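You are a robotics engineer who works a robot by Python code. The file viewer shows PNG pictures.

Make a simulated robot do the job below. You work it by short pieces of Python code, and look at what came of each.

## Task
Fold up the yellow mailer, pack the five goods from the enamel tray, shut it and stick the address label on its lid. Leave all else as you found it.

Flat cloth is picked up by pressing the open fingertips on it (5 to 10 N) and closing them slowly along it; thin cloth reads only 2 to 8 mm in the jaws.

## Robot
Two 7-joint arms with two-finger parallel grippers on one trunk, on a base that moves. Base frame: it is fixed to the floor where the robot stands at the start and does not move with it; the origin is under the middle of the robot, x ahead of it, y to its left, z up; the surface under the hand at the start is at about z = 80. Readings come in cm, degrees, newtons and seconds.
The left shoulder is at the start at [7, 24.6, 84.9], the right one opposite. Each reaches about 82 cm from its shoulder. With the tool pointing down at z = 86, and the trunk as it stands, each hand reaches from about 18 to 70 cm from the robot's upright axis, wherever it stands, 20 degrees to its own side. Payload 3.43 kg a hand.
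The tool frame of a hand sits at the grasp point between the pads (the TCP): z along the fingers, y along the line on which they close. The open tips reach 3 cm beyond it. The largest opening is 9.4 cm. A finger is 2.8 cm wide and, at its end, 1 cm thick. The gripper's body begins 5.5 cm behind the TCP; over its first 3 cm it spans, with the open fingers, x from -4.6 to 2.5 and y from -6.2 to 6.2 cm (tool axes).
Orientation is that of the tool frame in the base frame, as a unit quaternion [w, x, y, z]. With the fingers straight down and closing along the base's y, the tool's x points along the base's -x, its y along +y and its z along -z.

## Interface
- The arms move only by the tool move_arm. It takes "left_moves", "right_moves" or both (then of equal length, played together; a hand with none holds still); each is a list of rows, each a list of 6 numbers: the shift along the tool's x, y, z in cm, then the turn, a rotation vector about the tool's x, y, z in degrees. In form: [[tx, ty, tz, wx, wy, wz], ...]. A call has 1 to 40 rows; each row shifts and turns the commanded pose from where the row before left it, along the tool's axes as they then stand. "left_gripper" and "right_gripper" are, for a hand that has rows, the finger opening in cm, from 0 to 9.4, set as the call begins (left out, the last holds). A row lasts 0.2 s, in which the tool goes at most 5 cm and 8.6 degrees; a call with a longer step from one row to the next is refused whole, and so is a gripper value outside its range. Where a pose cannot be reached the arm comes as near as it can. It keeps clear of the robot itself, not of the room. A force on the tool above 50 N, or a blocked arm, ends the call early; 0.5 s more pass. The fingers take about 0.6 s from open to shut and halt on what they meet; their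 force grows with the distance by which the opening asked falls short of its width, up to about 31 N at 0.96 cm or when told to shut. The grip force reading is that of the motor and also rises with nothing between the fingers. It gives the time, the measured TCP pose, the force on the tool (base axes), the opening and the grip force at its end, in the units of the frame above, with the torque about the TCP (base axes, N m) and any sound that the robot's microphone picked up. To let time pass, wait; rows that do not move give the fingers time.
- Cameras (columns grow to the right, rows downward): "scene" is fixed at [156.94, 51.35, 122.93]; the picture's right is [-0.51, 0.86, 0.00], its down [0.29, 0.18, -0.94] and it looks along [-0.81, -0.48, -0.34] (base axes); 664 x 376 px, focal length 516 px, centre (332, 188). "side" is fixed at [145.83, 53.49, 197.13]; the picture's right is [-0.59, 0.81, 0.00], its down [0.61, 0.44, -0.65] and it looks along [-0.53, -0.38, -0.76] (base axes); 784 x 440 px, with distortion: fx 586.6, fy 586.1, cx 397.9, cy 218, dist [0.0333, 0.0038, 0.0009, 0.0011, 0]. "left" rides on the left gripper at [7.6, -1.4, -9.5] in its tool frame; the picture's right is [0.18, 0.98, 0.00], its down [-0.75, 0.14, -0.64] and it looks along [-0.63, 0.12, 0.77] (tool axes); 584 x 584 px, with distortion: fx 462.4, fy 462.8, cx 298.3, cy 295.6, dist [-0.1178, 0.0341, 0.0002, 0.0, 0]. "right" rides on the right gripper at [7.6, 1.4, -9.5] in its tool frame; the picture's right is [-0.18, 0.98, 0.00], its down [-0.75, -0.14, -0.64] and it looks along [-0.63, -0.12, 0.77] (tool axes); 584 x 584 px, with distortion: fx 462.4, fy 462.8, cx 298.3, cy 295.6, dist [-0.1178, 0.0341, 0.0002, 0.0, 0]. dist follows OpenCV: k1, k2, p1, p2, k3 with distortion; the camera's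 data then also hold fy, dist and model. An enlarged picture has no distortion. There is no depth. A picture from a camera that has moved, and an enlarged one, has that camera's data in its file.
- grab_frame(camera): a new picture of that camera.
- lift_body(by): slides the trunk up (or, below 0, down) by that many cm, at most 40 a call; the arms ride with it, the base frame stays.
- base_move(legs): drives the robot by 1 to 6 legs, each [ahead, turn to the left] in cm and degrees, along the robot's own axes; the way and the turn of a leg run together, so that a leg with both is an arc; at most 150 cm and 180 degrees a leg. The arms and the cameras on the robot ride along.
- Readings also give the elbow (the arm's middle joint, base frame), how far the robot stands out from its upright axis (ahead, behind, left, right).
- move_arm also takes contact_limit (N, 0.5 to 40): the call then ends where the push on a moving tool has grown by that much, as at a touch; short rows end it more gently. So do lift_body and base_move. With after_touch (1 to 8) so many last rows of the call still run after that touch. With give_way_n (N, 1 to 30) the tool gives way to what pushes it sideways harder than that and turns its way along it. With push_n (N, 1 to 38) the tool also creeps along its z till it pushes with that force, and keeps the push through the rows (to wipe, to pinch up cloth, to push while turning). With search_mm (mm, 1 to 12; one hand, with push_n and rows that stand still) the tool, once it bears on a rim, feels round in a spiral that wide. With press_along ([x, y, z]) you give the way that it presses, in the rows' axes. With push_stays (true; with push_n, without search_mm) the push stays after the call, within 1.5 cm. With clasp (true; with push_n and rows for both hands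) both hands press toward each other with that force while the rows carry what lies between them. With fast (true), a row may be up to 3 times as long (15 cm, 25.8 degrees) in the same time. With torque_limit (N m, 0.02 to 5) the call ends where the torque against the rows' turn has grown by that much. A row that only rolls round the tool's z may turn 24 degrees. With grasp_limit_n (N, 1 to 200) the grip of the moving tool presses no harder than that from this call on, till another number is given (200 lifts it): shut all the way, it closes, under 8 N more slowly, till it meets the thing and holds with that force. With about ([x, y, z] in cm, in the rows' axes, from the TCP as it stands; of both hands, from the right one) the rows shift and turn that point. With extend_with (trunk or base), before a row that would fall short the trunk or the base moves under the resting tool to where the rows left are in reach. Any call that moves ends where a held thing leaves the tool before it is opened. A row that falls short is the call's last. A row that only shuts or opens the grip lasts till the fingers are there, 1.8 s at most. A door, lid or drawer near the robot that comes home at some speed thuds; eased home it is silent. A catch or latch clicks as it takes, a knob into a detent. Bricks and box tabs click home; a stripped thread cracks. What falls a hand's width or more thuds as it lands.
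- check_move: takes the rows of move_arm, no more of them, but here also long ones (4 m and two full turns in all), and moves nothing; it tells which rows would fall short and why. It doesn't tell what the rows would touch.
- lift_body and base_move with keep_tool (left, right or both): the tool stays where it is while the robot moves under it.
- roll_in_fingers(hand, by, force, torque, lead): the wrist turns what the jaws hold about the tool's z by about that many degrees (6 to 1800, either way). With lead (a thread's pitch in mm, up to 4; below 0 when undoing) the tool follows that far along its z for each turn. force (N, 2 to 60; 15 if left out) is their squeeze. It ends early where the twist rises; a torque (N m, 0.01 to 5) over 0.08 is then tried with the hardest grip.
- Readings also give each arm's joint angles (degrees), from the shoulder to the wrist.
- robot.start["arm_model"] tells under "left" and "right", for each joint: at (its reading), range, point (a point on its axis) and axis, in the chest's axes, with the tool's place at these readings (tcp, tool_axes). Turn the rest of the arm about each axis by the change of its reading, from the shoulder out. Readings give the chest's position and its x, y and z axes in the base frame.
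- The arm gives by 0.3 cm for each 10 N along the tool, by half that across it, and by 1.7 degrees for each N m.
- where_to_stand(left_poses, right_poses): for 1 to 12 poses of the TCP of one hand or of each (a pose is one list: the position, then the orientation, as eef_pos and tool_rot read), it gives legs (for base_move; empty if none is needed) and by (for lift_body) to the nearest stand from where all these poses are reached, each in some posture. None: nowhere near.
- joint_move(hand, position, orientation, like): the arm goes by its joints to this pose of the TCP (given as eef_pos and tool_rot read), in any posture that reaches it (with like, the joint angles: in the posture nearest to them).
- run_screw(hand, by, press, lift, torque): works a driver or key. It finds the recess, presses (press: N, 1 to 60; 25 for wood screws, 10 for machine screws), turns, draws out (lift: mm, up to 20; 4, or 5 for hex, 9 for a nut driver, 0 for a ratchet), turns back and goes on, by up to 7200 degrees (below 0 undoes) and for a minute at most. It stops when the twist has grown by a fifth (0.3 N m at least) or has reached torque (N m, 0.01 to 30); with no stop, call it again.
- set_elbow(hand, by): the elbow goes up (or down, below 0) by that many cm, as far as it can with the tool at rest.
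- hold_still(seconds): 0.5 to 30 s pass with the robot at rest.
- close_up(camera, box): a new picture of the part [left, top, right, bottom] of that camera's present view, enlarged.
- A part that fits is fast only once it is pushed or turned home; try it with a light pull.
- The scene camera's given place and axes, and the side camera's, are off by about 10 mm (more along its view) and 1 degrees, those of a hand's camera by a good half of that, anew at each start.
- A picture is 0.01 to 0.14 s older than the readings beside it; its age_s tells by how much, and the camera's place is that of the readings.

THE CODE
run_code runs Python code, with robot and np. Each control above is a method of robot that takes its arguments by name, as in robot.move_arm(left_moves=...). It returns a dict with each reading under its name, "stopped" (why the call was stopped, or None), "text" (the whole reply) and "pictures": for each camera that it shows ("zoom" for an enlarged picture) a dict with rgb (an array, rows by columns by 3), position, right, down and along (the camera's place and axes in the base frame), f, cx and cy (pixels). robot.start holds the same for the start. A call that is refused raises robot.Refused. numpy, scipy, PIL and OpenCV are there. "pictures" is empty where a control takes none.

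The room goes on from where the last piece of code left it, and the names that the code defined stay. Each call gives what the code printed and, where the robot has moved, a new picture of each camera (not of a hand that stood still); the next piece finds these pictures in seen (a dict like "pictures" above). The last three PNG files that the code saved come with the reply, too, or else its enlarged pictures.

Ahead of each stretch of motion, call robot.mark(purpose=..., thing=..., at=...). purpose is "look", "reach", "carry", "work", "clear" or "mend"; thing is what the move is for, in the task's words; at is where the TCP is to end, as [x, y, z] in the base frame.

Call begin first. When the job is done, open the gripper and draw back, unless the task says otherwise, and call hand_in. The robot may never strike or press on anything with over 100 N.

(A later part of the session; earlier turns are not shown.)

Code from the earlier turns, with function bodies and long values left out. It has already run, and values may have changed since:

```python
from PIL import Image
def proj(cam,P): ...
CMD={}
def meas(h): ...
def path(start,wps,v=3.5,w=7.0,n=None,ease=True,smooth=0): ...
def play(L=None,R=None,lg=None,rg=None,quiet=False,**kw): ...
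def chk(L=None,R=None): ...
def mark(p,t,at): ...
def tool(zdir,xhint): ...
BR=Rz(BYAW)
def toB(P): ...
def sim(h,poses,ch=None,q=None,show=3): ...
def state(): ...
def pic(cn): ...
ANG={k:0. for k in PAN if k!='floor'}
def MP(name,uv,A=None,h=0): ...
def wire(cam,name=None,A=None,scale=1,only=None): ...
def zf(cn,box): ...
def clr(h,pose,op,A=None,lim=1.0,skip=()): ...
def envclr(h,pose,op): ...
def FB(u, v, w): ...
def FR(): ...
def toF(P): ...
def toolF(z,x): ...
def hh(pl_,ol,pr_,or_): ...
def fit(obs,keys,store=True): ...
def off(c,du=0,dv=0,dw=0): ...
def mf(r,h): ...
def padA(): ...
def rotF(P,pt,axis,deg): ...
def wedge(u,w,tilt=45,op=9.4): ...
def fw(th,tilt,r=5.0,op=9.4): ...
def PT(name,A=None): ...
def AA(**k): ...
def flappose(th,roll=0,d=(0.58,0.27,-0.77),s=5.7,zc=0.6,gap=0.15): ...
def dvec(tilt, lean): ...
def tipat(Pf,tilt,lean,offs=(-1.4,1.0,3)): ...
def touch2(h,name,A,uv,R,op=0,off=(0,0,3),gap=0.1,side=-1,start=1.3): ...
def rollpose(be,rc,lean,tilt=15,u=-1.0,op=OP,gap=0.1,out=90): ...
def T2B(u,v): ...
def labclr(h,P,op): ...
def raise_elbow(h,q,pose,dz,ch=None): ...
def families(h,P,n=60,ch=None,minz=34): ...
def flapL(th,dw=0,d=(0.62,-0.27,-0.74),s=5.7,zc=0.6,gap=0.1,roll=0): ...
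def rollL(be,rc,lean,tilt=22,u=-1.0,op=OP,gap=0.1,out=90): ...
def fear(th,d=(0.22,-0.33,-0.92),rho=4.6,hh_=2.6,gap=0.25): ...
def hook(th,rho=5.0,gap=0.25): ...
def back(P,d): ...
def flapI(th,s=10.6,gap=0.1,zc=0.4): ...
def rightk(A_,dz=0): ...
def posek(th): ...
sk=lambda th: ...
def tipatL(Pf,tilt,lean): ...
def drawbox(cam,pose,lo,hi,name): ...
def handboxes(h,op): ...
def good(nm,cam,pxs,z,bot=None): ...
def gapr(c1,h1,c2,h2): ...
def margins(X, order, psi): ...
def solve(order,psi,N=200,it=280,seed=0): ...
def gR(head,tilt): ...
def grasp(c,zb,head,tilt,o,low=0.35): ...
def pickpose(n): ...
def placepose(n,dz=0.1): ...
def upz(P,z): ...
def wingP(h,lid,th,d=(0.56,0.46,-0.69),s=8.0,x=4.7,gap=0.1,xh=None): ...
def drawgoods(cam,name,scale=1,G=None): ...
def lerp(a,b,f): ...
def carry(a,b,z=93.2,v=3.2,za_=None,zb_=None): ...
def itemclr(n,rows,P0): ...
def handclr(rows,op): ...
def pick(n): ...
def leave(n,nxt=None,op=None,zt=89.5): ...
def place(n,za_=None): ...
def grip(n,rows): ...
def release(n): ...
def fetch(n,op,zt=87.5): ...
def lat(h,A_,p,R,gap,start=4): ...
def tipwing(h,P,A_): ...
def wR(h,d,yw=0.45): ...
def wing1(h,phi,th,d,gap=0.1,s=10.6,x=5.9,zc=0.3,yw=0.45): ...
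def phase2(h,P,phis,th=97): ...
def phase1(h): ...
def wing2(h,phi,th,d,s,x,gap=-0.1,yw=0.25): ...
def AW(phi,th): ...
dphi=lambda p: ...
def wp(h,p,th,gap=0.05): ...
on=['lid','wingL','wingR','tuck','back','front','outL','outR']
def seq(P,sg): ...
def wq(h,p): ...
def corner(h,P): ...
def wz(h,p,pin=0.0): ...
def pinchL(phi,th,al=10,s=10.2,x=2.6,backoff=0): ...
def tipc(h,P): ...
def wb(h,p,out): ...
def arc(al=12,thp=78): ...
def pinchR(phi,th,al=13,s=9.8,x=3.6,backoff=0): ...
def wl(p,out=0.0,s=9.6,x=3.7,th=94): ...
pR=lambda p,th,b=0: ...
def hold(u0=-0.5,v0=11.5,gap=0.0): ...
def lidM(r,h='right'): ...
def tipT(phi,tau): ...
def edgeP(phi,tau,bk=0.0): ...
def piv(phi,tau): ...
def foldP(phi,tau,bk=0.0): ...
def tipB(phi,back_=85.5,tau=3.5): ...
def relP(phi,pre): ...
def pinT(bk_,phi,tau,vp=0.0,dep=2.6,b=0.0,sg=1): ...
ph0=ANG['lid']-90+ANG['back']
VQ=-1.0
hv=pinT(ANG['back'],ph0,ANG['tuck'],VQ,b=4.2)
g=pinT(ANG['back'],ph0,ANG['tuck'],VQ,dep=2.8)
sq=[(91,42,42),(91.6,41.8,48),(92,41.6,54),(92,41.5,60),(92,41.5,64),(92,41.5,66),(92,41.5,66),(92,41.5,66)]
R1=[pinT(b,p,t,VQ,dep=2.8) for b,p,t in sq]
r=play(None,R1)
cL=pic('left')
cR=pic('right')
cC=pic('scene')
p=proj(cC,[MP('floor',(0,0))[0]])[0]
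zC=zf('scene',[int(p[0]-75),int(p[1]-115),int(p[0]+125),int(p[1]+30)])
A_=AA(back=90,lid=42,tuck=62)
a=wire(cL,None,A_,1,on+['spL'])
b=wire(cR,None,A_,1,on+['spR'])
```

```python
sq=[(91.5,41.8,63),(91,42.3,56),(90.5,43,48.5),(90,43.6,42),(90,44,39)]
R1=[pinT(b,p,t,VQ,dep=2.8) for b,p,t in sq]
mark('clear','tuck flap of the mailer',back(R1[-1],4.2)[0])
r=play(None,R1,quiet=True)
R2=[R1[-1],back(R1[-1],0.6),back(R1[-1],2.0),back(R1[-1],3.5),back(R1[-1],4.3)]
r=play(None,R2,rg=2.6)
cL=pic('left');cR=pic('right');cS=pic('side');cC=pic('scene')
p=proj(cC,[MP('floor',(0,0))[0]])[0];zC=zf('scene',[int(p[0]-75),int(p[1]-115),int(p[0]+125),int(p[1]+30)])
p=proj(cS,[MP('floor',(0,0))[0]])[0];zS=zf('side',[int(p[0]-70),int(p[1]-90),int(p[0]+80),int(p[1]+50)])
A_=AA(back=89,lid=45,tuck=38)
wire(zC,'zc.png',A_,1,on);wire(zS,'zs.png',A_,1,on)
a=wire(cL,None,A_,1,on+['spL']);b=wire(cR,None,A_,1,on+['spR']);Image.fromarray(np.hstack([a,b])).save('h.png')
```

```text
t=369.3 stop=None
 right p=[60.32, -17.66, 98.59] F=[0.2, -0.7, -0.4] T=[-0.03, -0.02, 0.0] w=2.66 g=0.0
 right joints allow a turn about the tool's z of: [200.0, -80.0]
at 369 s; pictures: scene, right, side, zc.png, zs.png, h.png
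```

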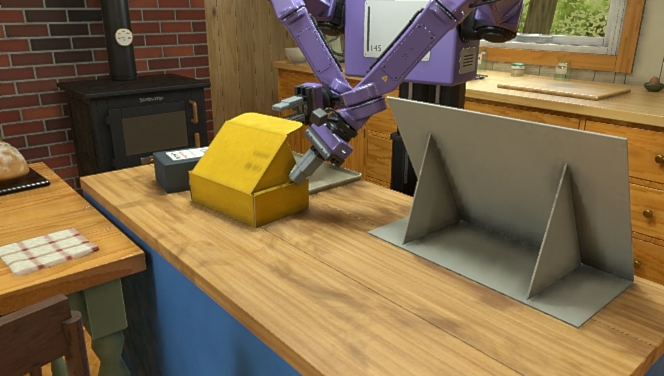

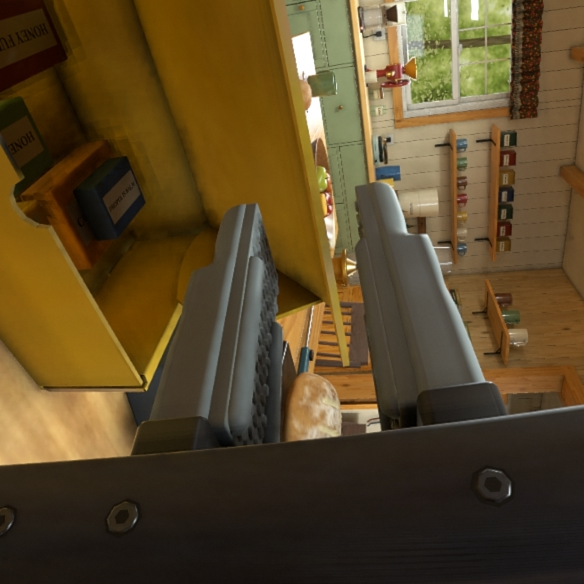

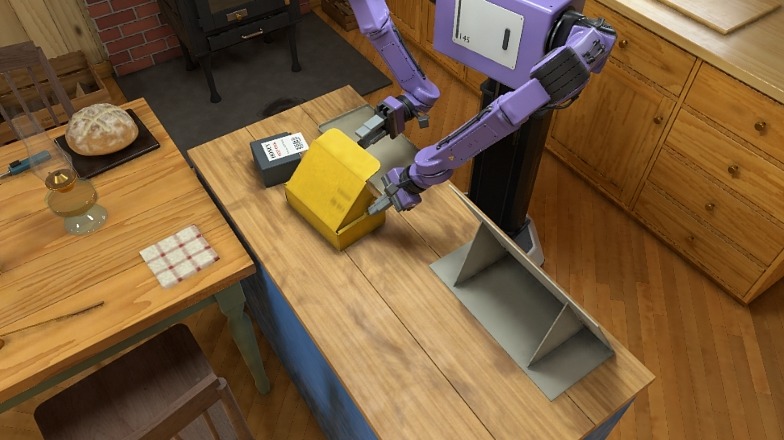

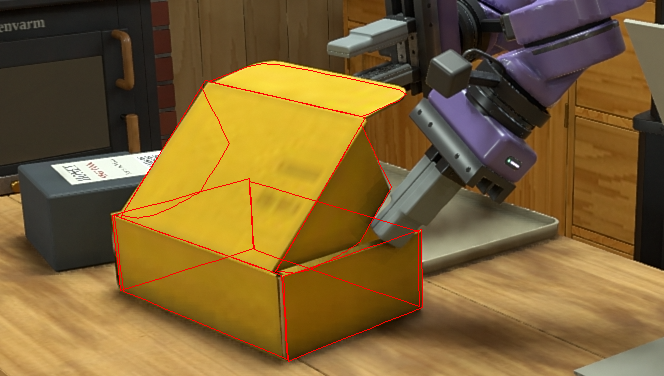

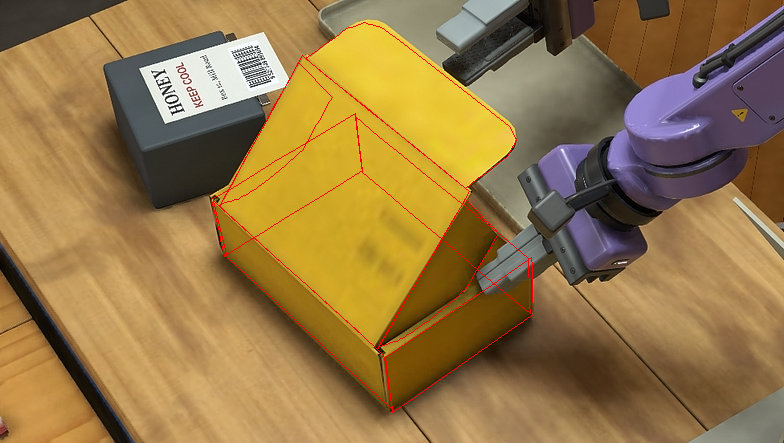

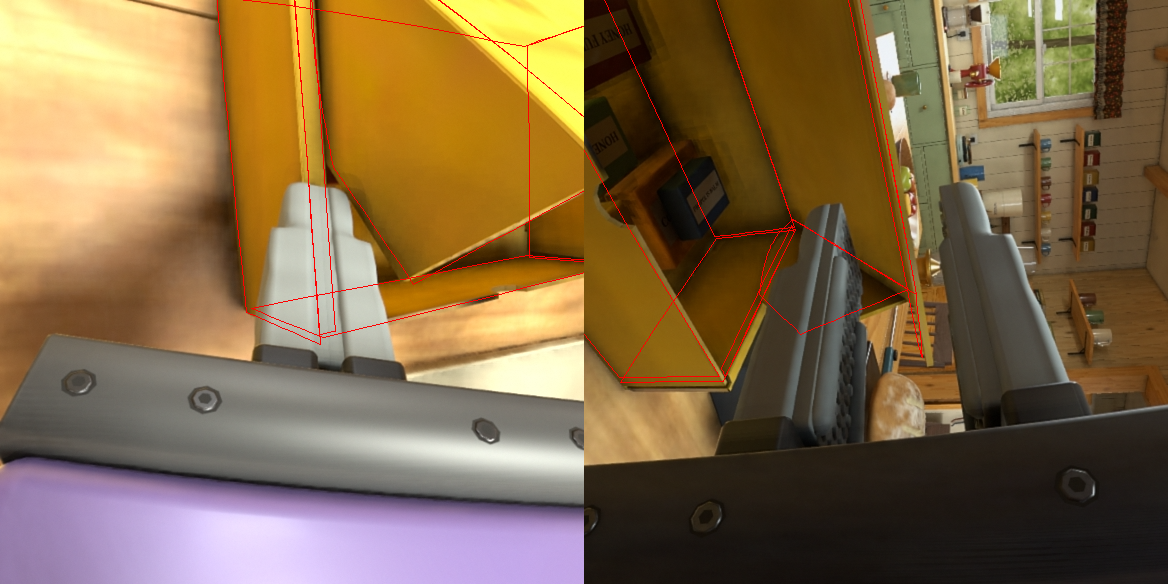

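```python
ANG.update(back=88.5,lid=44.5,tuck=36.5)
VP=4.5;XO=0.55
def AT(phi,tau,bk_=None):
    bk_=ANG['back'] if bk_ is None else bk_
    return AA(back=bk_,lid=phi+90-bk_,tuck=tau)
def fp(phi,tau,tilt,pre=0.0,bk=0.0):
    R=toolF((np.sin(np.radians(tilt)),0,-np.cos(np.radians(tilt))),(-1,0,0));A=AT(phi,tau)
    if (90-phi)-tau>-tilt: p=MP('tuck',(34.9,VP),A,h=-0.15)[0]-R@np.array([XO,0,3+bk])
    else: p=MP('tuck',(34.9-XO-1.35,VP),A,h=-0.15)[0]-R@np.array([-1.35,0,3+bk])
    return off((p,R),0.87*pre,0,-0.5*pre)
S2=[(43.2,39,50,0.1),(43.8,44,50,0.2),(44.8,50,50,0.25),(46.2,57,50,0.3),(48,64,50,0.35),(50,71,50,0.35),(52.3,78,50,0.35),(54.5,85,50,0.35),(56.5,91,46,0.35),(58.2,96.5,41,0.35),(59.4,100.5,36,0.35),(60,102.5,33,0.35),(60,103,32,0.35)]
hv=fp(43,36.5,50,0,0.8)
m=lerp(CMD['right'],hv,0.5);m=off(m,-0.8,0,0.9)
R1=path(CMD['right'],[m,hv],w=8.3,smooth=1)
for P in R1[::2]+R1[-1:]: print(toF(P[0]),clr('right',P,0,AA(),1.2),hh(meas('left'),0,P,0))
R2=[fp(*a) for a in S2]+[fp(64,103,27,0.35),fp(69,102,24,0.35)]
for a,P in zip(S2+[(64,103),(69,102)],R2): print(a[:2],toF(P[0]),clr('right',P,0,AT(a[0],a[1]),0.9),hh(meas('left'),0,P,0),envclr('right',P,0),toF(MP('tuck',(34.9,0),AT(a[0],a[1]),h=-0.15)[0]))
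sim('right',R1+R2,show=4);print(chk(None,R1+R2))
```

```text
[-13.23  -0.71  18.96] {} ('cam', 8.8)
[-13.13   0.15  19.72] {} ('cam', 8.6)
[-13.02   1.06  20.52] {} ('fp0', 9.0)
[-12.74   1.98  21.14] {} ('fp0', 8.1)
[-12.13   2.9   21.38] {} ('fp0', 7.3)
[-11.49   3.81  21.58] {'tuck': ('fm0', 1.17)} ('fp0', 6.7)
[-11.01   4.5   21.74] {'tuck': ('fp0', 0.96)} ('fp0', 6.3)
[-11.01   4.5   21.74] {'tuck': ('fp0', 0.96)} ('fp0', 6.3)
(43.2, 39) [-10.4    4.5   20.85] {'tuck': ('fp0', 0.07)} ('body', 5.7) tab 17.9(fp0) disp 23.5(fm0) [-8.54  0.   18.55]
(43.8, 44) [-10.49   4.5   20.08] {'tuck': ('fm0', -0.03)} ('body', 5.3) tab 17.2(fp0) disp 23.2(fm0) [-8.72  0.   17.83]
(44.8, 50) [-10.63   4.5   19.1 ] {'tuck': ('fm0', -0.07)} ('body', 4.9) tab 16.2(fp0) disp 22.9(fm0) [-8.9   0.   16.88]
(46.2, 57) [-10.7    4.5   17.91] {'tuck': ('fm0', -0.12)} ('body', 4.5) tab 15.0(fp0) disp 22.5(fm0) [-9.02  0.   15.71]
(48, 64) [-10.69   4.5   16.62] {'tuck': ('fp0', -0.17)} ('body', 4.1) tab 13.7(fp0) disp 22.1(fm0) [-9.05  0.   14.44]
(50, 71) [-10.59   4.5   15.34] {'tuck': ('fp0', -0.17)} ('body', 3.7) tab 12.4(fp0) disp 21.7(fm0) [-8.95  0.   13.17]
(52.3, 78) [-10.37   4.5   14.04] {'tuck': ('fm0', -0.18)} ('body', 3.2) tab 11.1(fp0) disp 21.3(fm0) [-8.73  0.   11.87]
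(54.5, 85) [-10.     4.5   12.87] {'tuck': ('fm0', -0.19)} ('body', 2.7) tab 10.0(fp0) disp 21.0(fm0) [-8.36  0.   10.69]
(56.5, 91) [-9.71  4.5  12.28] {'tuck': ('fp0', -0.12)} ('body', 2.5) tab 9.3(fp0) disp 20.8(fm0) [-7.94  0.    9.74]
(58.2, 96.5) [-9.35  4.5  11.9 ] {'tuck': ('fp0', -0.06)} ('body', 2.5) tab 8.8(fp0) disp 20.6(fm0) [-7.48  0.    8.98]
(59.4, 100.5) [-9.    4.5  11.73] {'tuck': ('fm0', -0.07)} ('body', 2.5) tab 8.6(fp0) disp 20.5(fm0) [-7.11  0.    8.49]
(60, 102.5) [-8.8   4.5  11.68] {'tuck': ('fm0', -0.08)} ('body', 2.4) tab 8.5(fp0) disp 20.4(body) [-6.91  0.    8.26]
(60, 103) [-8.73  4.5  11.71] {'tuck': ('fp0', -0.08)} ('body', 2.4) tab 8.5(fp0) disp 20.4(body) [-6.86  0.    8.24]
(64, 103) [-8.73  4.5  10.98] {'tuck': ('fm0', -0.09)} ('body', 2.0) tab 7.8(fp0) disp 19.8(body) [-6.9   0.    7.24]
(69, 102) [-8.81  4.5   9.9 ] {'front': ('fm0', 0.31), 'tuck': ('fm0', -0.1)} ('body', 1.6) tab 6.7(fp0) disp 19.3(body) [-6.96 -0.    6.01]
3 [123.   6.  37. 132. -11. 107.   1.] err 0.00 stand 23.2 elb [-33. -27.  53.] wr [-38. -10.  25.] d 30.9
7 [130.   9.  41. 131.  11.  84. -26.] err 0.00 stand 22.2 elb [-36. -29.  57.] wr [-36.  -8.  30.] d 31.5
11 [136.   4.  43. 123.  39.  68. -60.] err 0.00 stand 18.7 elb [-37. -26.  59.] wr [-33.  -5.  34.] d 35.3
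15 [132.   0.  41. 120.  39.  67. -62.] err 0.02 stand 17.9 elb [-36. -25.  58.] wr [-32.  -4.  31.] d 36.7
19 [125.  -4.  37. 116.  32.  68. -56.] err 0.00 stand 17.8 elb [-34. -23.  54.] wr [-32.  -4.  26.] d 38.4
23 [121.   2.  39. 108.  49.  56. -71.] err 0.00 stand 17.6 elb [-33. -25.  53.] wr [-27.  -4.  27.] d 41.5
27 [116.   6.  41. 102.  68.  51. -90.] err 0.00 stand 17.8 elb [-32. -27.  51.] wr [-24.  -4.  27.] d 44.2
every row is in reach
at 369 s; pictures: scene, side
```

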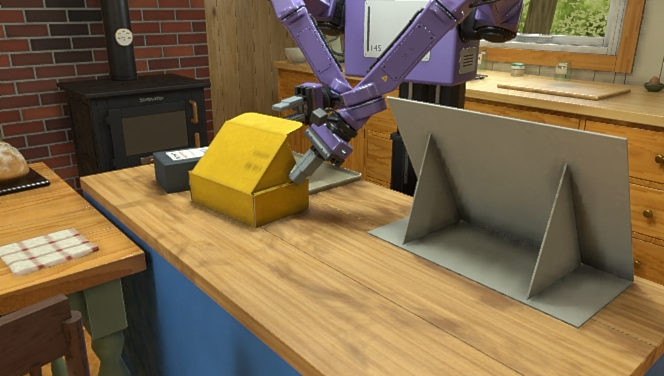

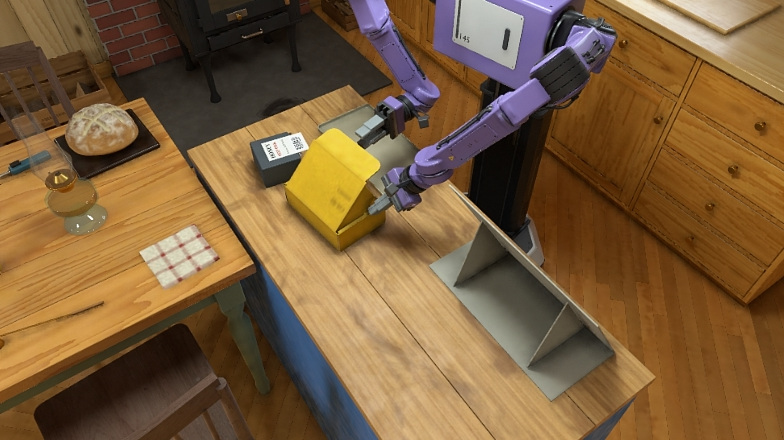

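```python
VP=4.0
hv=fp(43,36.5,50,0,0.7);m=off(lerp(CMD['right'],hv,0.5),-0.8,0,0.9)
R1=path(CMD['right'],[m,hv],w=8.3,smooth=1)
mark('reach','tuck flap of the mailer',hv[0])
r=play(None,R1,rg=0)
cR=pic('right');cC=pic('scene');A_=AA()
wire(cR,'h.png',A_,1,on)
P=meas('right');tp=P[0]+P[1][:,2]*3
p=proj(cC,[tp])[0];z2=zf('scene',[int(p[0]-50),int(p[1]-30),int(p[0]+50),int(p[1]+30)]);wire(z2,'zc.png',A_,1,['tuck'])
print(toF(P[0])-toF(hv[0]),P[1].T@(MP('tuck',(34.9,VP),A_,h=-0.15)[0]-P[0]))
```

```text
t=372.6 stop=None
 right p=[63.51, -13.19, 101.86] F=[-0.6, -0.3, 0.9] T=[0.03, -0.07, -0.04] w=0.0 g=21.6
 right joints allow a turn about the tool's z of: [360.0, -80.0]
[-0.17 -0.08  0.19] [0.56 0.05 3.96]
at 373 s; pictures: scene, right, side, h.png, zc.png
```

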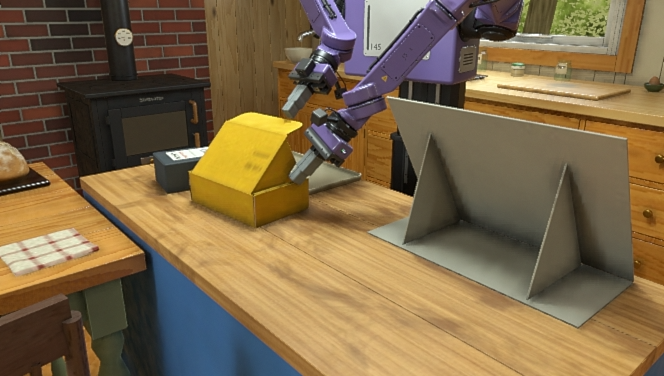

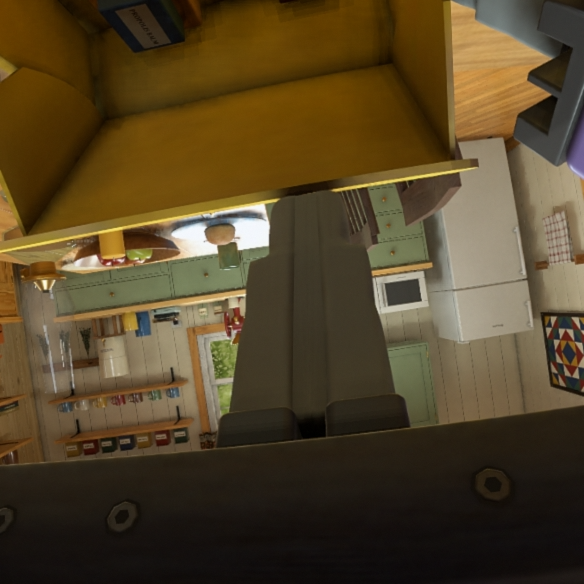

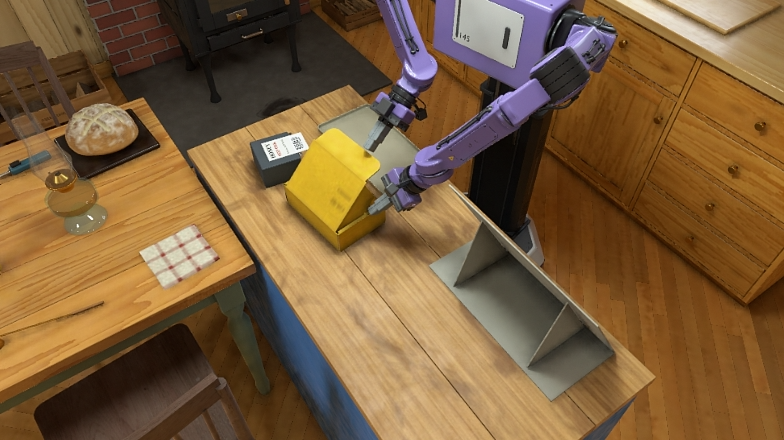

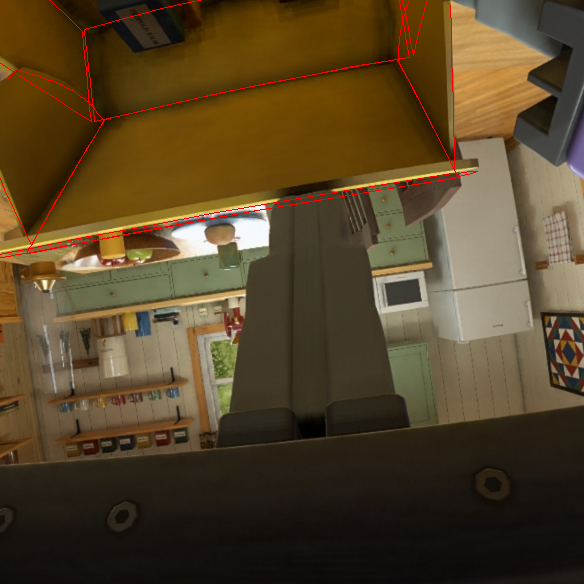

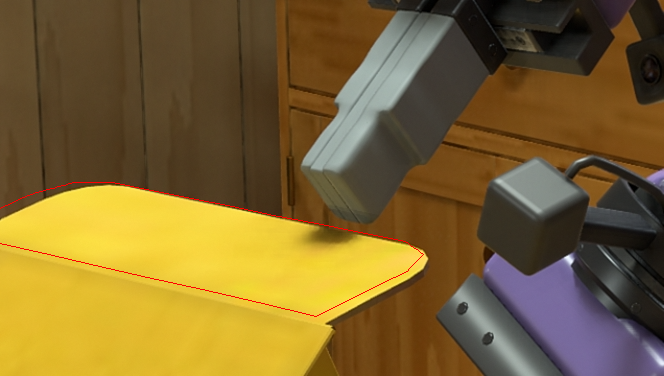

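```python
o=fit([(cR,'tuck',(34.2,9.15),(477,163)),(cR,'lid',(28.55,-10.2),(24,240)),(z2,'lid',(28.55,10.2),(331,326)),(z2,'tuck',(34.2,9.15),(427,262))],['lid','tuck'],store=False)
S2=[(44.2,36,50,0.0),(44.4,39,50,0.15),(44.8,44,50,0.25),(45.5,50,50,0.3),(46.6,57,50,0.33),(48.2,64,50,0.35),(50,71,50,0.35),(52.3,78,50,0.35),(54.5,85,50,0.35),(56.5,91,46,0.35),(58.2,96.5,41,0.35),(59.4,100.5,36,0.35),(60,102.5,33,0.35),(60,103,32,0.35),(60,103,32,0.35),(60,103,32,0.35)]
R2=[fp(44.2,36,50,0,0.3)]+[fp(*a) for a in S2]
mark('work','tuck flap of the mailer',R2[-1][0])
r=play(None,R2)
print(mf(r,'right'),toF(meas('right')[0])-toF(R2[-1][0]),mf(r,'left'))
def views(A_):
    global cL,cR,cS,cC,zC,zS
    cL=pic('left');cR=pic('right');cS=pic('side');cC=pic('scene')
    p=proj(cC,[MP('floor',(0,0))[0]])[0];zC=zf('scene',[int(p[0]-75),int(p[1]-85),int(p[0]+85),int(p[1]+30)])
    p=proj(cS,[MP('floor',(0,0))[0]])[0];zS=zf('side',[int(p[0]-70),int(p[1]-80),int(p[0]+80),int(p[1]+50)])
    wire(zC,'zc.png',A_,1,on);wire(zS,'zs.png',A_,1,on)
    a=wire(cL,None,A_,1,on+['spL']);b=wire(cR,None,A_,1,on+['spR']);Image.fromarray(np.hstack([a,b])).save('h.png')
views(AT(60,103))
```

```text
{'lid': 46.11, 'tuck': 34.25} res [-6. -1. -3.  7.  1. -1.  2. -3.]
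t=376.2 stop=None
 right p=[65.6, -13.54, 91.77] F=[-3.1, 0.0, 2.7] T=[-0.02, 0.0, -0.06] w=0.0 g=21.0
 right joints allow a turn about the tool's z of: [350.0, -110.0]
[-3.63 -0.73  2.34] [-0.26 -0.01  0.06] [ 1.75  1.44 15.39]
at 376 s; pictures: scene, right, side, zc.png, zs.png, h.png
```

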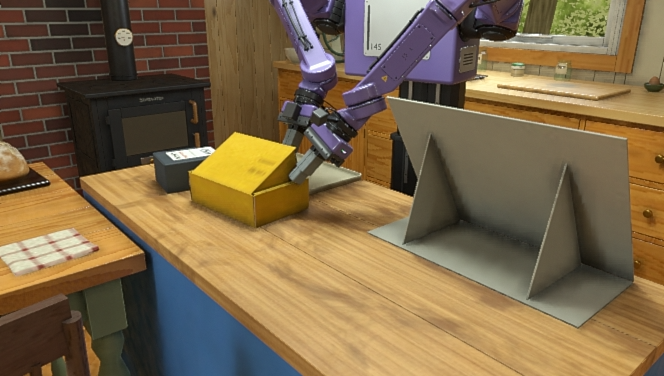

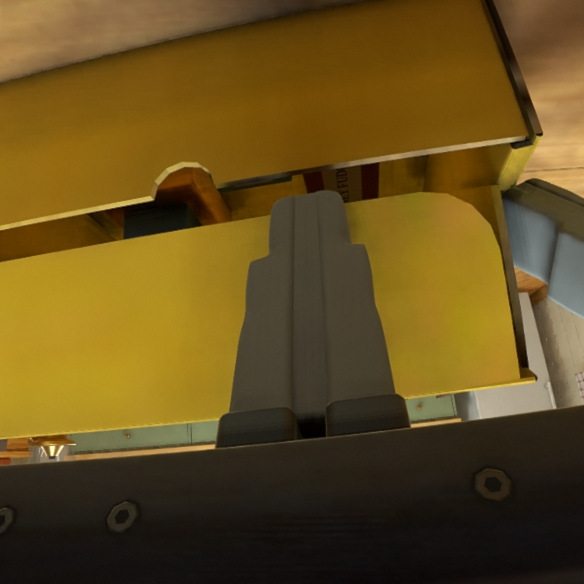

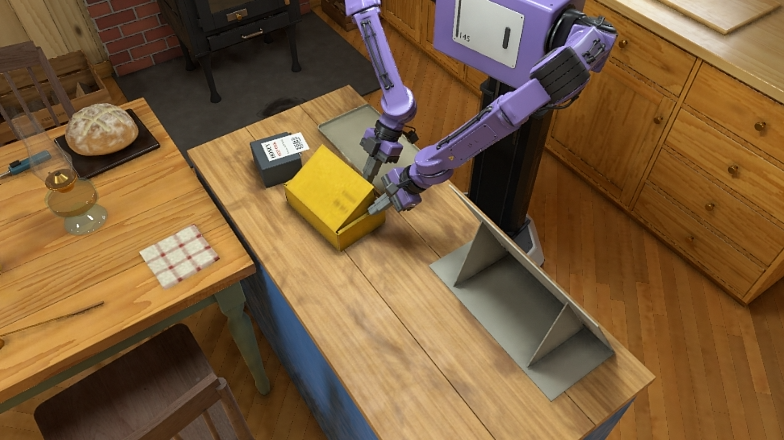

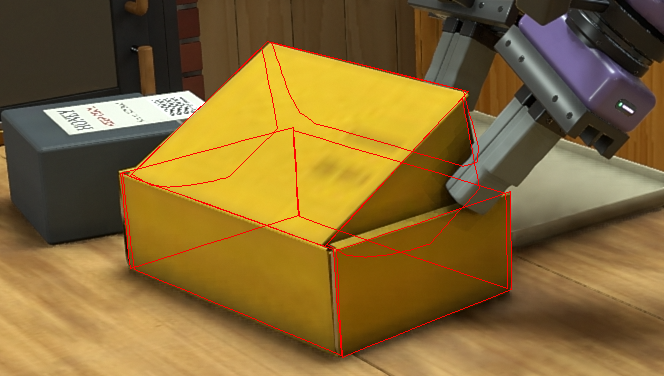

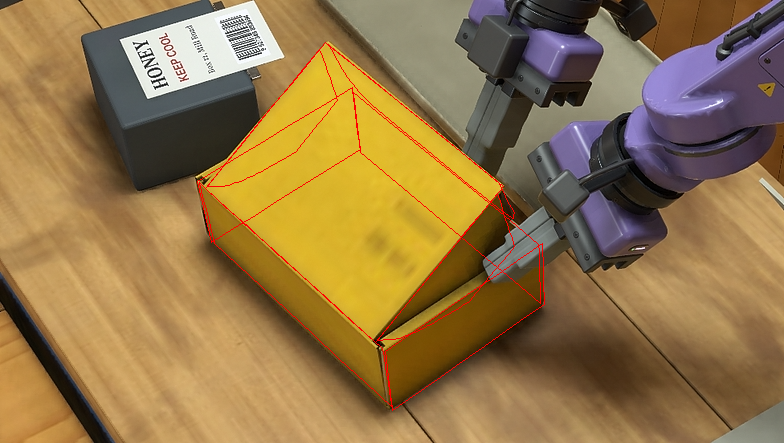

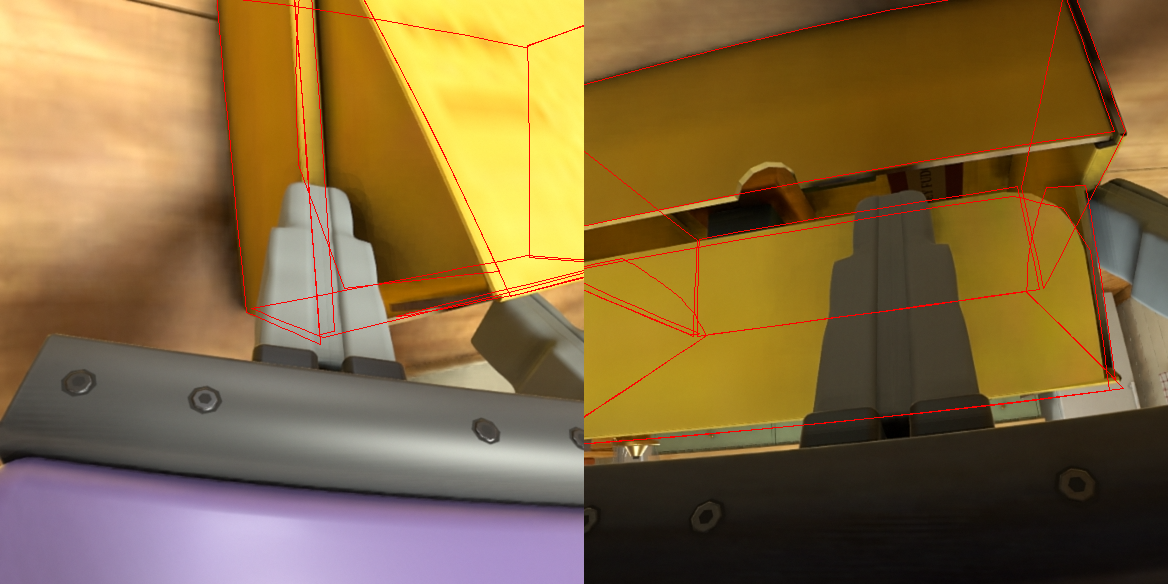

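```python
zl=zf('left',[375,235,525,385]);zr=zf('right',[400,110,560,270]);A_=AT(60,103)
Image.fromarray(np.hstack([zl['rgb'],wire(zl,None,A_,1,['tuck','front','lid'])])).save('h.png')
Image.fromarray(np.hstack([np.clip(zr['rgb']*1.5,0,255).astype(np.uint8),wire(zr,None,A_,1,['tuck','front','wingL'])])).save('h2.png')
P=meas('right');print('upper corner',toF(P[0]+P[1]@np.array([-1.35,0,3])))
```

```text
upper corner [-6.26  3.98  9.93]
at 376 s; pictures: h.png, h2.png
```

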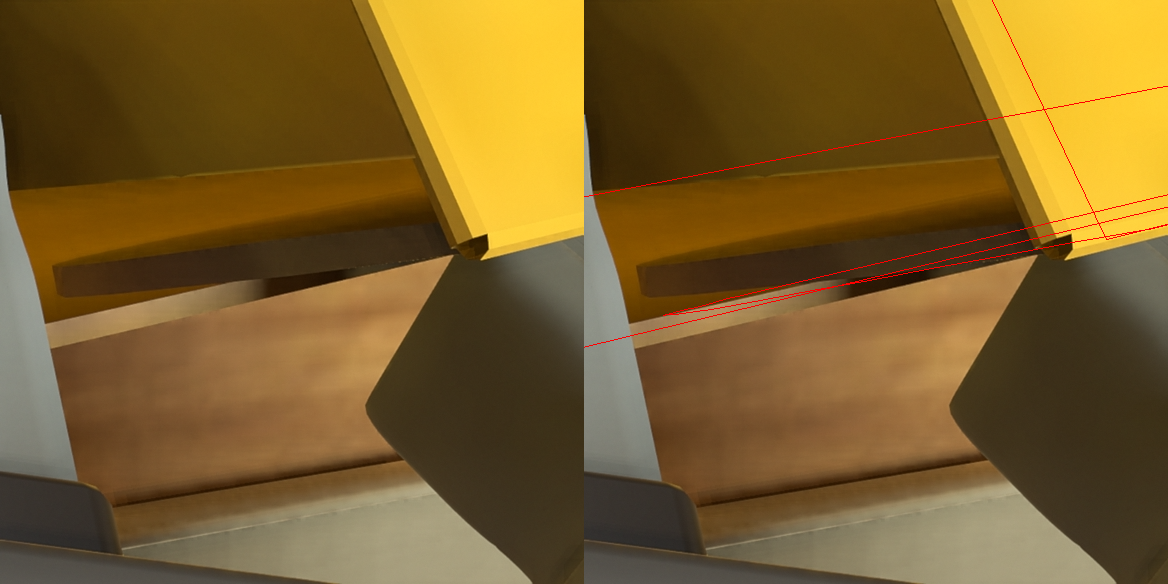

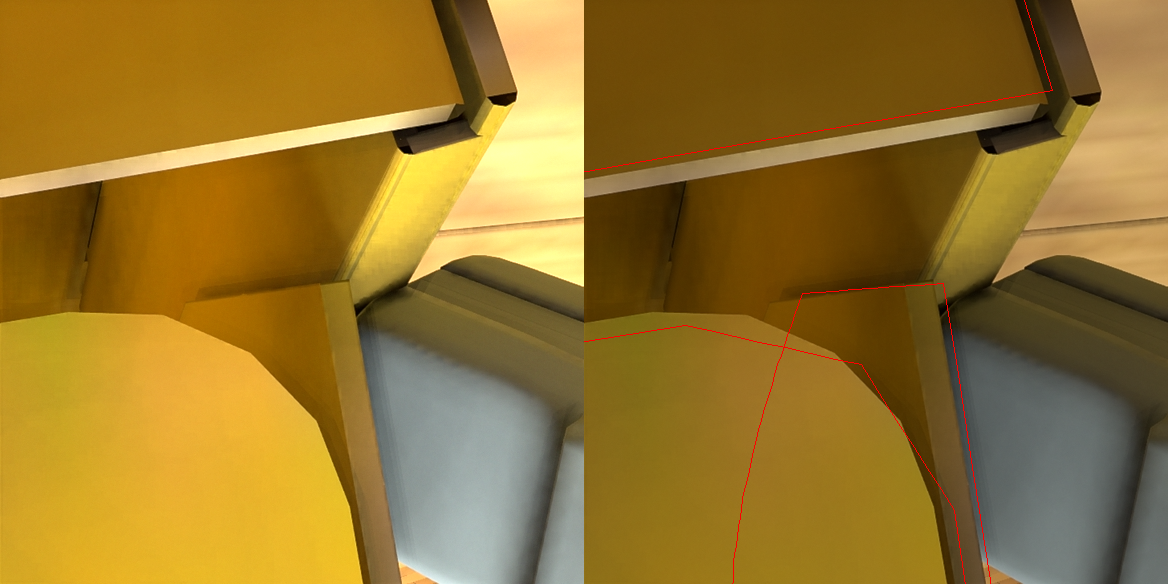

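```python
S3=[(61.3,103,30.5,0.33),(63.3,103,28.5,0.3),(65.5,102.5,26.5,0.27),(67.4,102,25,0.24),(68.7,101.5,24,0.22),(69.2,101.3,24,0.22),(69.2,101.3,24,0.22),(69.2,101.3,24,0.22)]
R3=[fp(*a) for a in S3]
print(toF(R3[-1][0]+R3[-1][1]@np.array([-1.35,0,3])),hh(meas('left'),0,R3[-1],0))
mark('work','tuck flap of the mailer',R3[-1][0])
r=play(None,R3,contact_limit=7)
print(mf(r,'right'),toF(meas('right')[0])-toF(R3[-1][0]),mf(r,'left'))
views(AT(69.2,101.5))
```

```text
[-6.53  4.    7.73] ('body', 2.1)
t=378.2 stop=None
 right p=[65.46, -13.56, 89.91] F=[0.8, -0.6, -0.5] T=[-0.02, -0.02, -0.02] w=0.0 g=21.6
 right joints allow a turn about the tool's z of: [360.0, -90.0]
[-0.43 -0.06  0.12] [-0.14 -0.06 -0.02] [ 1.11  1.09 16.26]
at 378 s; pictures: scene, right, side, zc.png, zs.png, h.png
```

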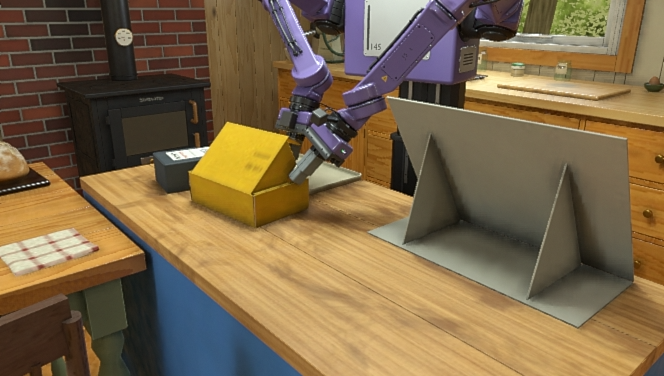

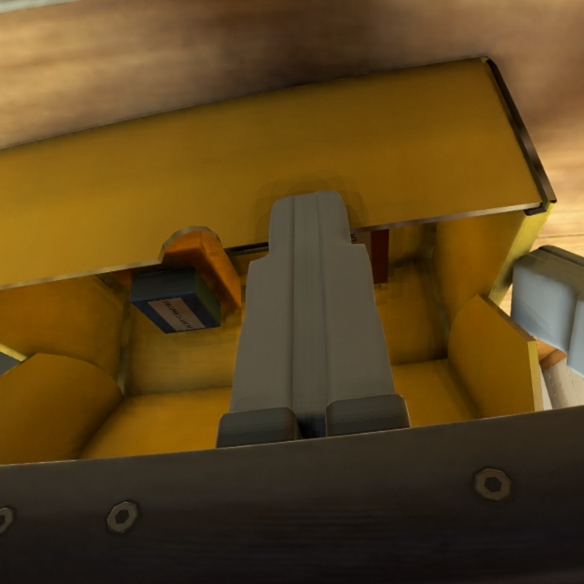

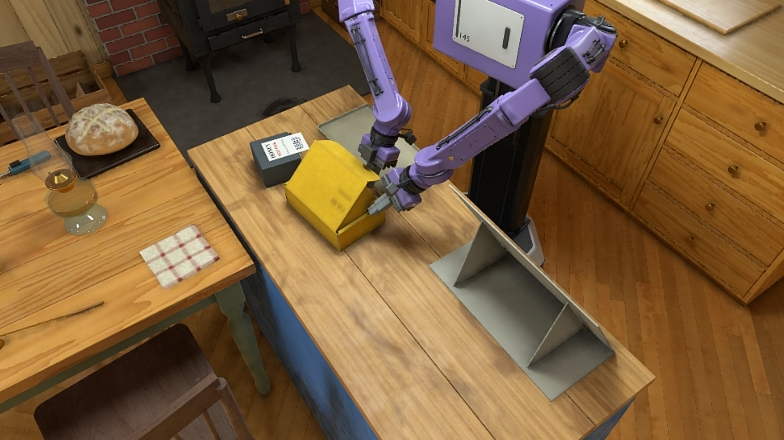

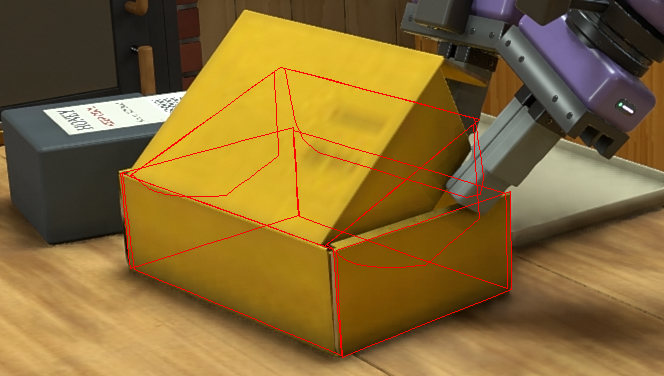

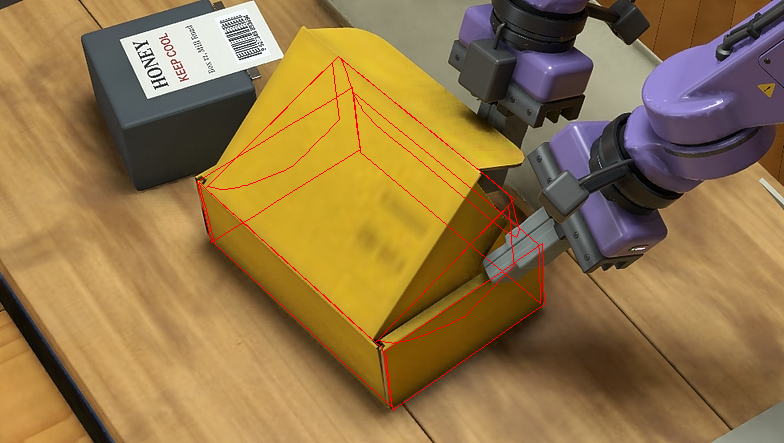

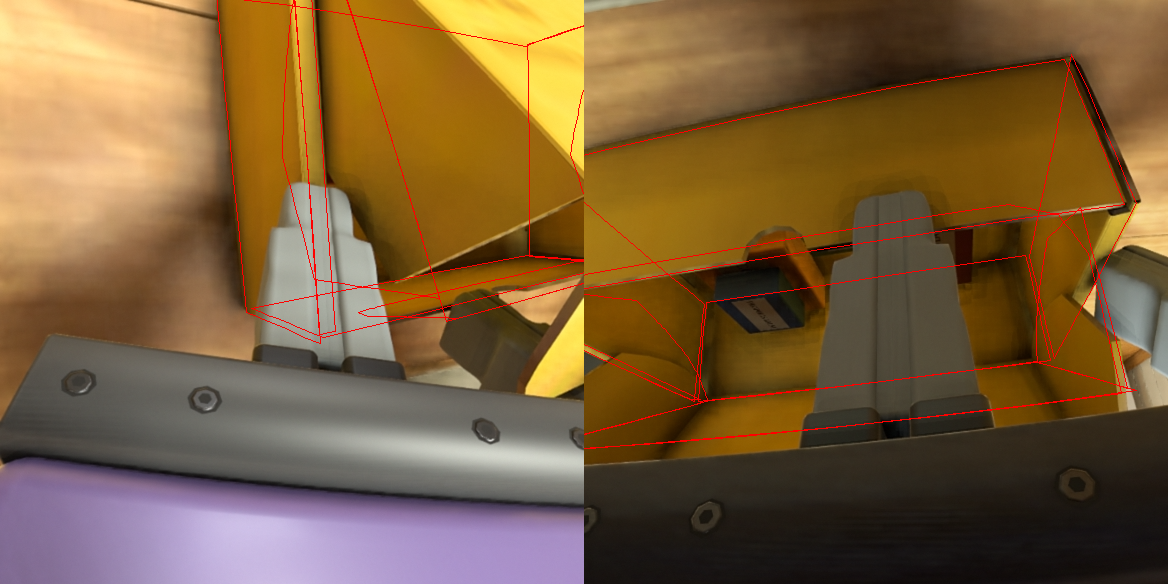

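```python
obs=[(zC,'lid',(28.55,10.2),(443,56)),(zC,'lid',(28.55,-10.2),(246,11)),(zC,'lid',(14.3,10.2),(325,245)),(zS,'lid',(28.55,10.2),(479,169)),(zS,'lid',(28.55,-10.2),(305,26)),(zS,'lid',(14.3,10.2),(376,341)),(zS,'tuck',(34.2,9.15),(523,160)),(zC,'tuck',(34.2,9.15),(489,85)),(cR,'wingL',(25.75,16.25),(533,342)),(cL,'wingL',(25.75,16.25),(388,283))]
ANG.update(lid=50,tuck=72)
o=fit(obs,['back','lid','tuck']);A_=AA()
wire(zC,'zc.png',A_,1,on);wire(zS,'zs.png',A_,1,on)
ph0=ANG['lid']-90+ANG['back'];print(ph0,clr('right',meas('right'),0,A_,2))
G=3.9;VC=0.0;DL=8
def cp(phi,tau,gap=0.0,pre=0.0,bk=0.0,dl=DL,g=G):
    A=AT(phi,tau);Rp,t=PT('lid',A);W=BR@Rp;es,ex=W[:,0],W[:,2]   # ex: into the box
    a=np.radians(dl);z=-es*np.cos(a)+ex*np.sin(a);R=tool(z,W[:,1])
    x=g*np.cos(a)-0.15-gap;t_=np.radians(tau)
    s=14.25+0.15/np.sin(t_)+x/np.tan(t_)+bk-pre
    low=MP('lid',(14.3+s,VC),A,h=x)[0];sy=np.sign(R[:,1]@ex)
    return (low-R@np.array([0,sy*g/2,3]),R)
pre_=cp(ph0,ANG['tuck'],0.5,0,1.2)
c0=CMD['right'];w1=off(c0,-2.6,-0.2,1.2);w1=(w1[0],lerp(c0,pre_,0.08)[1])
w2=(FB(-13.2,2.0,16.0),lerp(c0,pre_,0.55)[1]);w3=(FB(-11.3,0.4,19.0),lerp(c0,pre_,0.92)[1])
R1=path(c0,[w1,w2,w3,pre_],w=8.3,smooth=1)
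for P in R1: print(toF(P[0]),clr('right',P,G,AA(),1.2),hh(meas('left'),0,P,G))
S4=[(ph0,75,0.5,0),(ph0+0.5,84,0.45,0.15),(ph0+1.5,93,0.4,0.25),(ph0+3,100,0.3,0.3),(54,104,0.15,0.3),(58,104.5,0,0.3),(62,104.5,-0.1,0.3),(66,104,-0.1,0.3),(69,103,-0.1,0.3)]
R2=[cp(*a) for a in S4]
for a,P in zip(S4,R2): print(a[:2],toF(P[0]),clr('right',P,G,AT(a[0],a[1]),0.9),hh(meas('left'),0,P,G),envclr('right',P,G))
sim('right',R1+R2,show=4);print(chk(None,R1+R2))
```

```text
{'back': 88.28, 'lid': 49.09, 'tuck': 73.4} res [ 2.  2. -2. -0. -1.  1.  2.  5. -4.  2. -1.  1.  2.  1. -0. -0.  1. -1.  9.  2.]
47.370000000000005 {'front': ('fm0', 0.44), 'tuck': ('fm2', 0.8)}
[-10.37   3.85  10.67] {} ('body', 3.0)
[-11.48   3.6   11.58] {} ('body', 3.7)
[-12.04   3.29  12.51] {} ('fp2', 4.2)
[-12.34   2.96  13.4 ] {'tuck': ('fp0', 1.03)} ('fp2', 4.4)
[-12.63   2.63  14.29] {'tuck': ('fp0', 0.56)} ('fp1', 4.9)
[-12.91   2.3   15.17] {'tuck': ('fp0', 0.79)} ('fp1', 5.4)
[-13.     1.96  16.01] {} ('fp0', 6.0)
[-12.73   1.6   16.75] {} ('cam', 6.4)
[-12.29   1.23  17.44] {} ('cam', 6.2)
[-11.85   0.86  18.13] {} ('cam', 6.5)
[-10.88   0.5   18.78] {} ('cam', 6.8)
[-9.1   0.2  19.26] {} ('cam', 6.6)
[-7.25 -0.   19.56] {'tuck': ('fm0', 1.15)} ('cam', 6.0)
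(47.370000000000005, 75) [-6.29  0.   18.68] {'lid': ('fp0', 0.8), 'tuck': ('fm0', 0.05)} ('cam', 5.0) tab 14.6(fm0) disp 17.2(fm0)
(47.870000000000005, 84) [-5.93  0.   18.07] {'lid': ('fp0', 0.6), 'tuck': ('fm0', 0.01)} ('cam', 4.5) tab 14.0(fm0) disp 16.9(fm0)
(48.870000000000005, 93) [-5.68 -0.   17.39] {'lid': ('fp0', 0.57), 'tuck': ('fm0', -0.04)} ('cam', 4.0) tab 13.3(fm0) disp 16.5(fm0)
(50.370000000000005, 100) [-5.65  0.   16.66] {'lid': ('fp0', 0.48), 'tuck': ('fm0', -0.1)} ('cam', 3.6) tab 12.6(fm0) disp 16.3(fm0)
(54, 104) [-6.08 -0.   15.52] {'lid': ('fp0', 0.31), 'tuck': ('fm0', -0.02)} ('cam', 3.2) tab 11.4(fm0) disp 16.0(fm0)
(58, 104.5) [-6.65  0.   14.39] {'lid': ('fp0', 0.18), 'tuck': ('fm0', -0.08)} ('cam', 2.8) tab 10.3(fm0) disp 15.8(fm0)
(62, 104.5) [-7.14  0.   13.28] {'lid': ('fp0', 0.08), 'tuck': ('fm0', -0.08)} ('cam', 2.5) tab 9.2(fm0) disp 15.7(fm0)
(66, 104) [-7.57 -0.   12.26] {'lid': ('fp0', 0.08), 'tuck': ('fm0', -0.09)} ('cam', 2.4) tab 8.3(fm0) disp 15.7(fm0)
(69, 103) [-7.88  0.   11.49] {'front': ('fm0', 0.74), 'lid': ('fp0', 0.07), 'tuck': ('fm0', -0.1)} ('cam', 2.4) tab 7.6(fm0) disp 15.7(fm0)
3 [121.  12.  43. 115.  54.  56. -53.] err 0.00 stand 19.9 elb [-33. -30.  53.] wr [-28.  -7.  30.] d 38.6
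7 [122.  20.  47. 122.  44.  65. -23.] err 0.00 stand 21.7 elb [-34. -34.  54.] wr [-31.  -8.  32.] d 35.6
11 [120.  24.  50. 119.  39.  72.  -2.] err 0.00 stand 20.1 elb [-34. -36.  52.] wr [-28.  -9.  34.] d 36.8
15 [116.  23.  49. 113.  36.  70.   1.] err 0.00 stand 19.6 elb [-33. -36.  51.] wr [-25.  -9.  32.] d 39.6
19 [111.  16.  42. 116.  10.  81.  19.] err 0.00 stand 20.0 elb [-32. -32.  48.] wr [-30.  -9.  24.] d 38.4
21 [108.  10.  37. 115.  -0.  89.  25.] err 0.00 stand 20.2 elb [-31. -29.  47.] wr [-32.  -9.  21.] d 38.7
every row is in reach
at 378 s; pictures: scene, side, zc.png, zs.png
```

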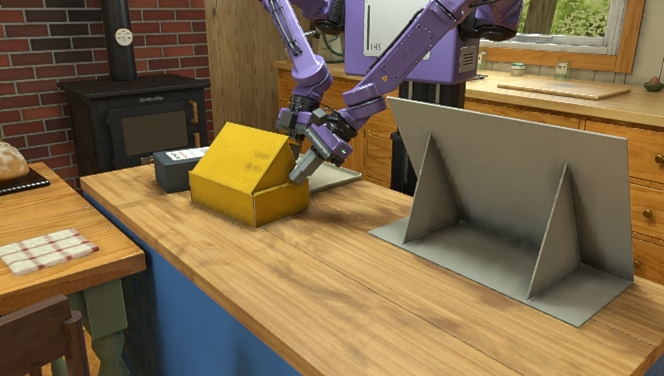

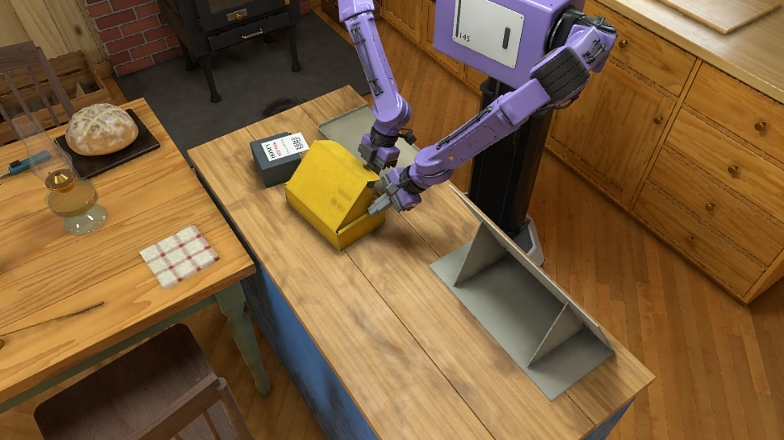

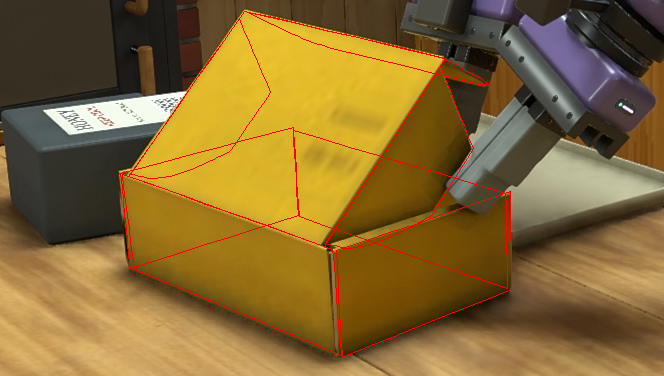

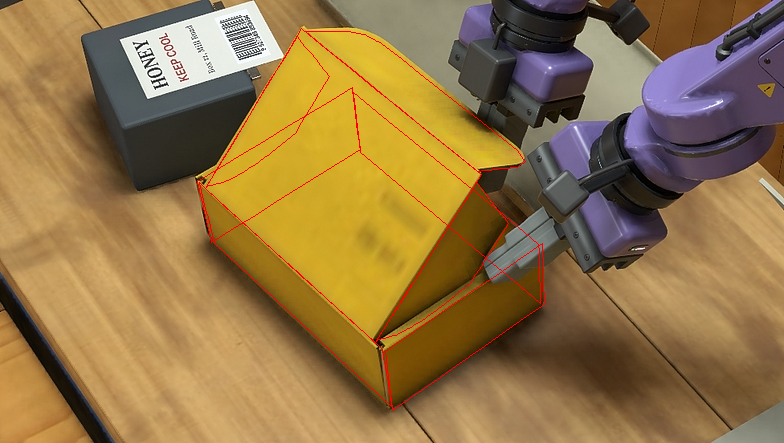

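```python
VC=-0.8
pre_=cp(ph0,ANG['tuck'],0.5,0,0.9)
w2=(FB(-13.9,1.6,16.0),lerp(c0,pre_,0.55)[1]);w3=(FB(-11.5,-0.3,19.1),lerp(c0,pre_,0.92)[1])
R1=path(c0,[w1,w2,w3,pre_],w=8.3,smooth=1)
print([clr('right',P,G,AA(),1.0) for P in R1])
mark('mend','lid and tuck flap of the mailer',pre_[0])
r=play(None,R1,rg=G)
cR=pic('right');wire(cR,'h.png',AA(),1,on);print(toF(meas('right')[0])-toF(pre_[0]))
cC=pic('scene');P=meas('right');p=proj(cC,[P[0]+P[1][:,2]*3])[0];z2=zf('scene',[int(p[0]-50),int(p[1]-30),int(p[0]+50),int(p[1]+30)]);wire(z2,'zc.png',AA(),1,['tuck','lid']);
```

```text
[{}, {}, {}, {}, {'tuck': ('fp0', 0.94)}, {}, {}, {}, {}, {}, {}, {}, {'tuck': ('fm0', 0.88)}]
t=381.3 stop=None
 right p=[66.46, -18.75, 99.46] F=[0.3, -0.4, 0.3] T=[0.0, -0.03, -0.01] w=3.91 g=0.1
 right joints allow a turn about the tool's z of: [270.0, -200.0]
[-0.09 -0.15  0.11]
at 381 s; pictures: scene, right, side, h.png, zc.png
```

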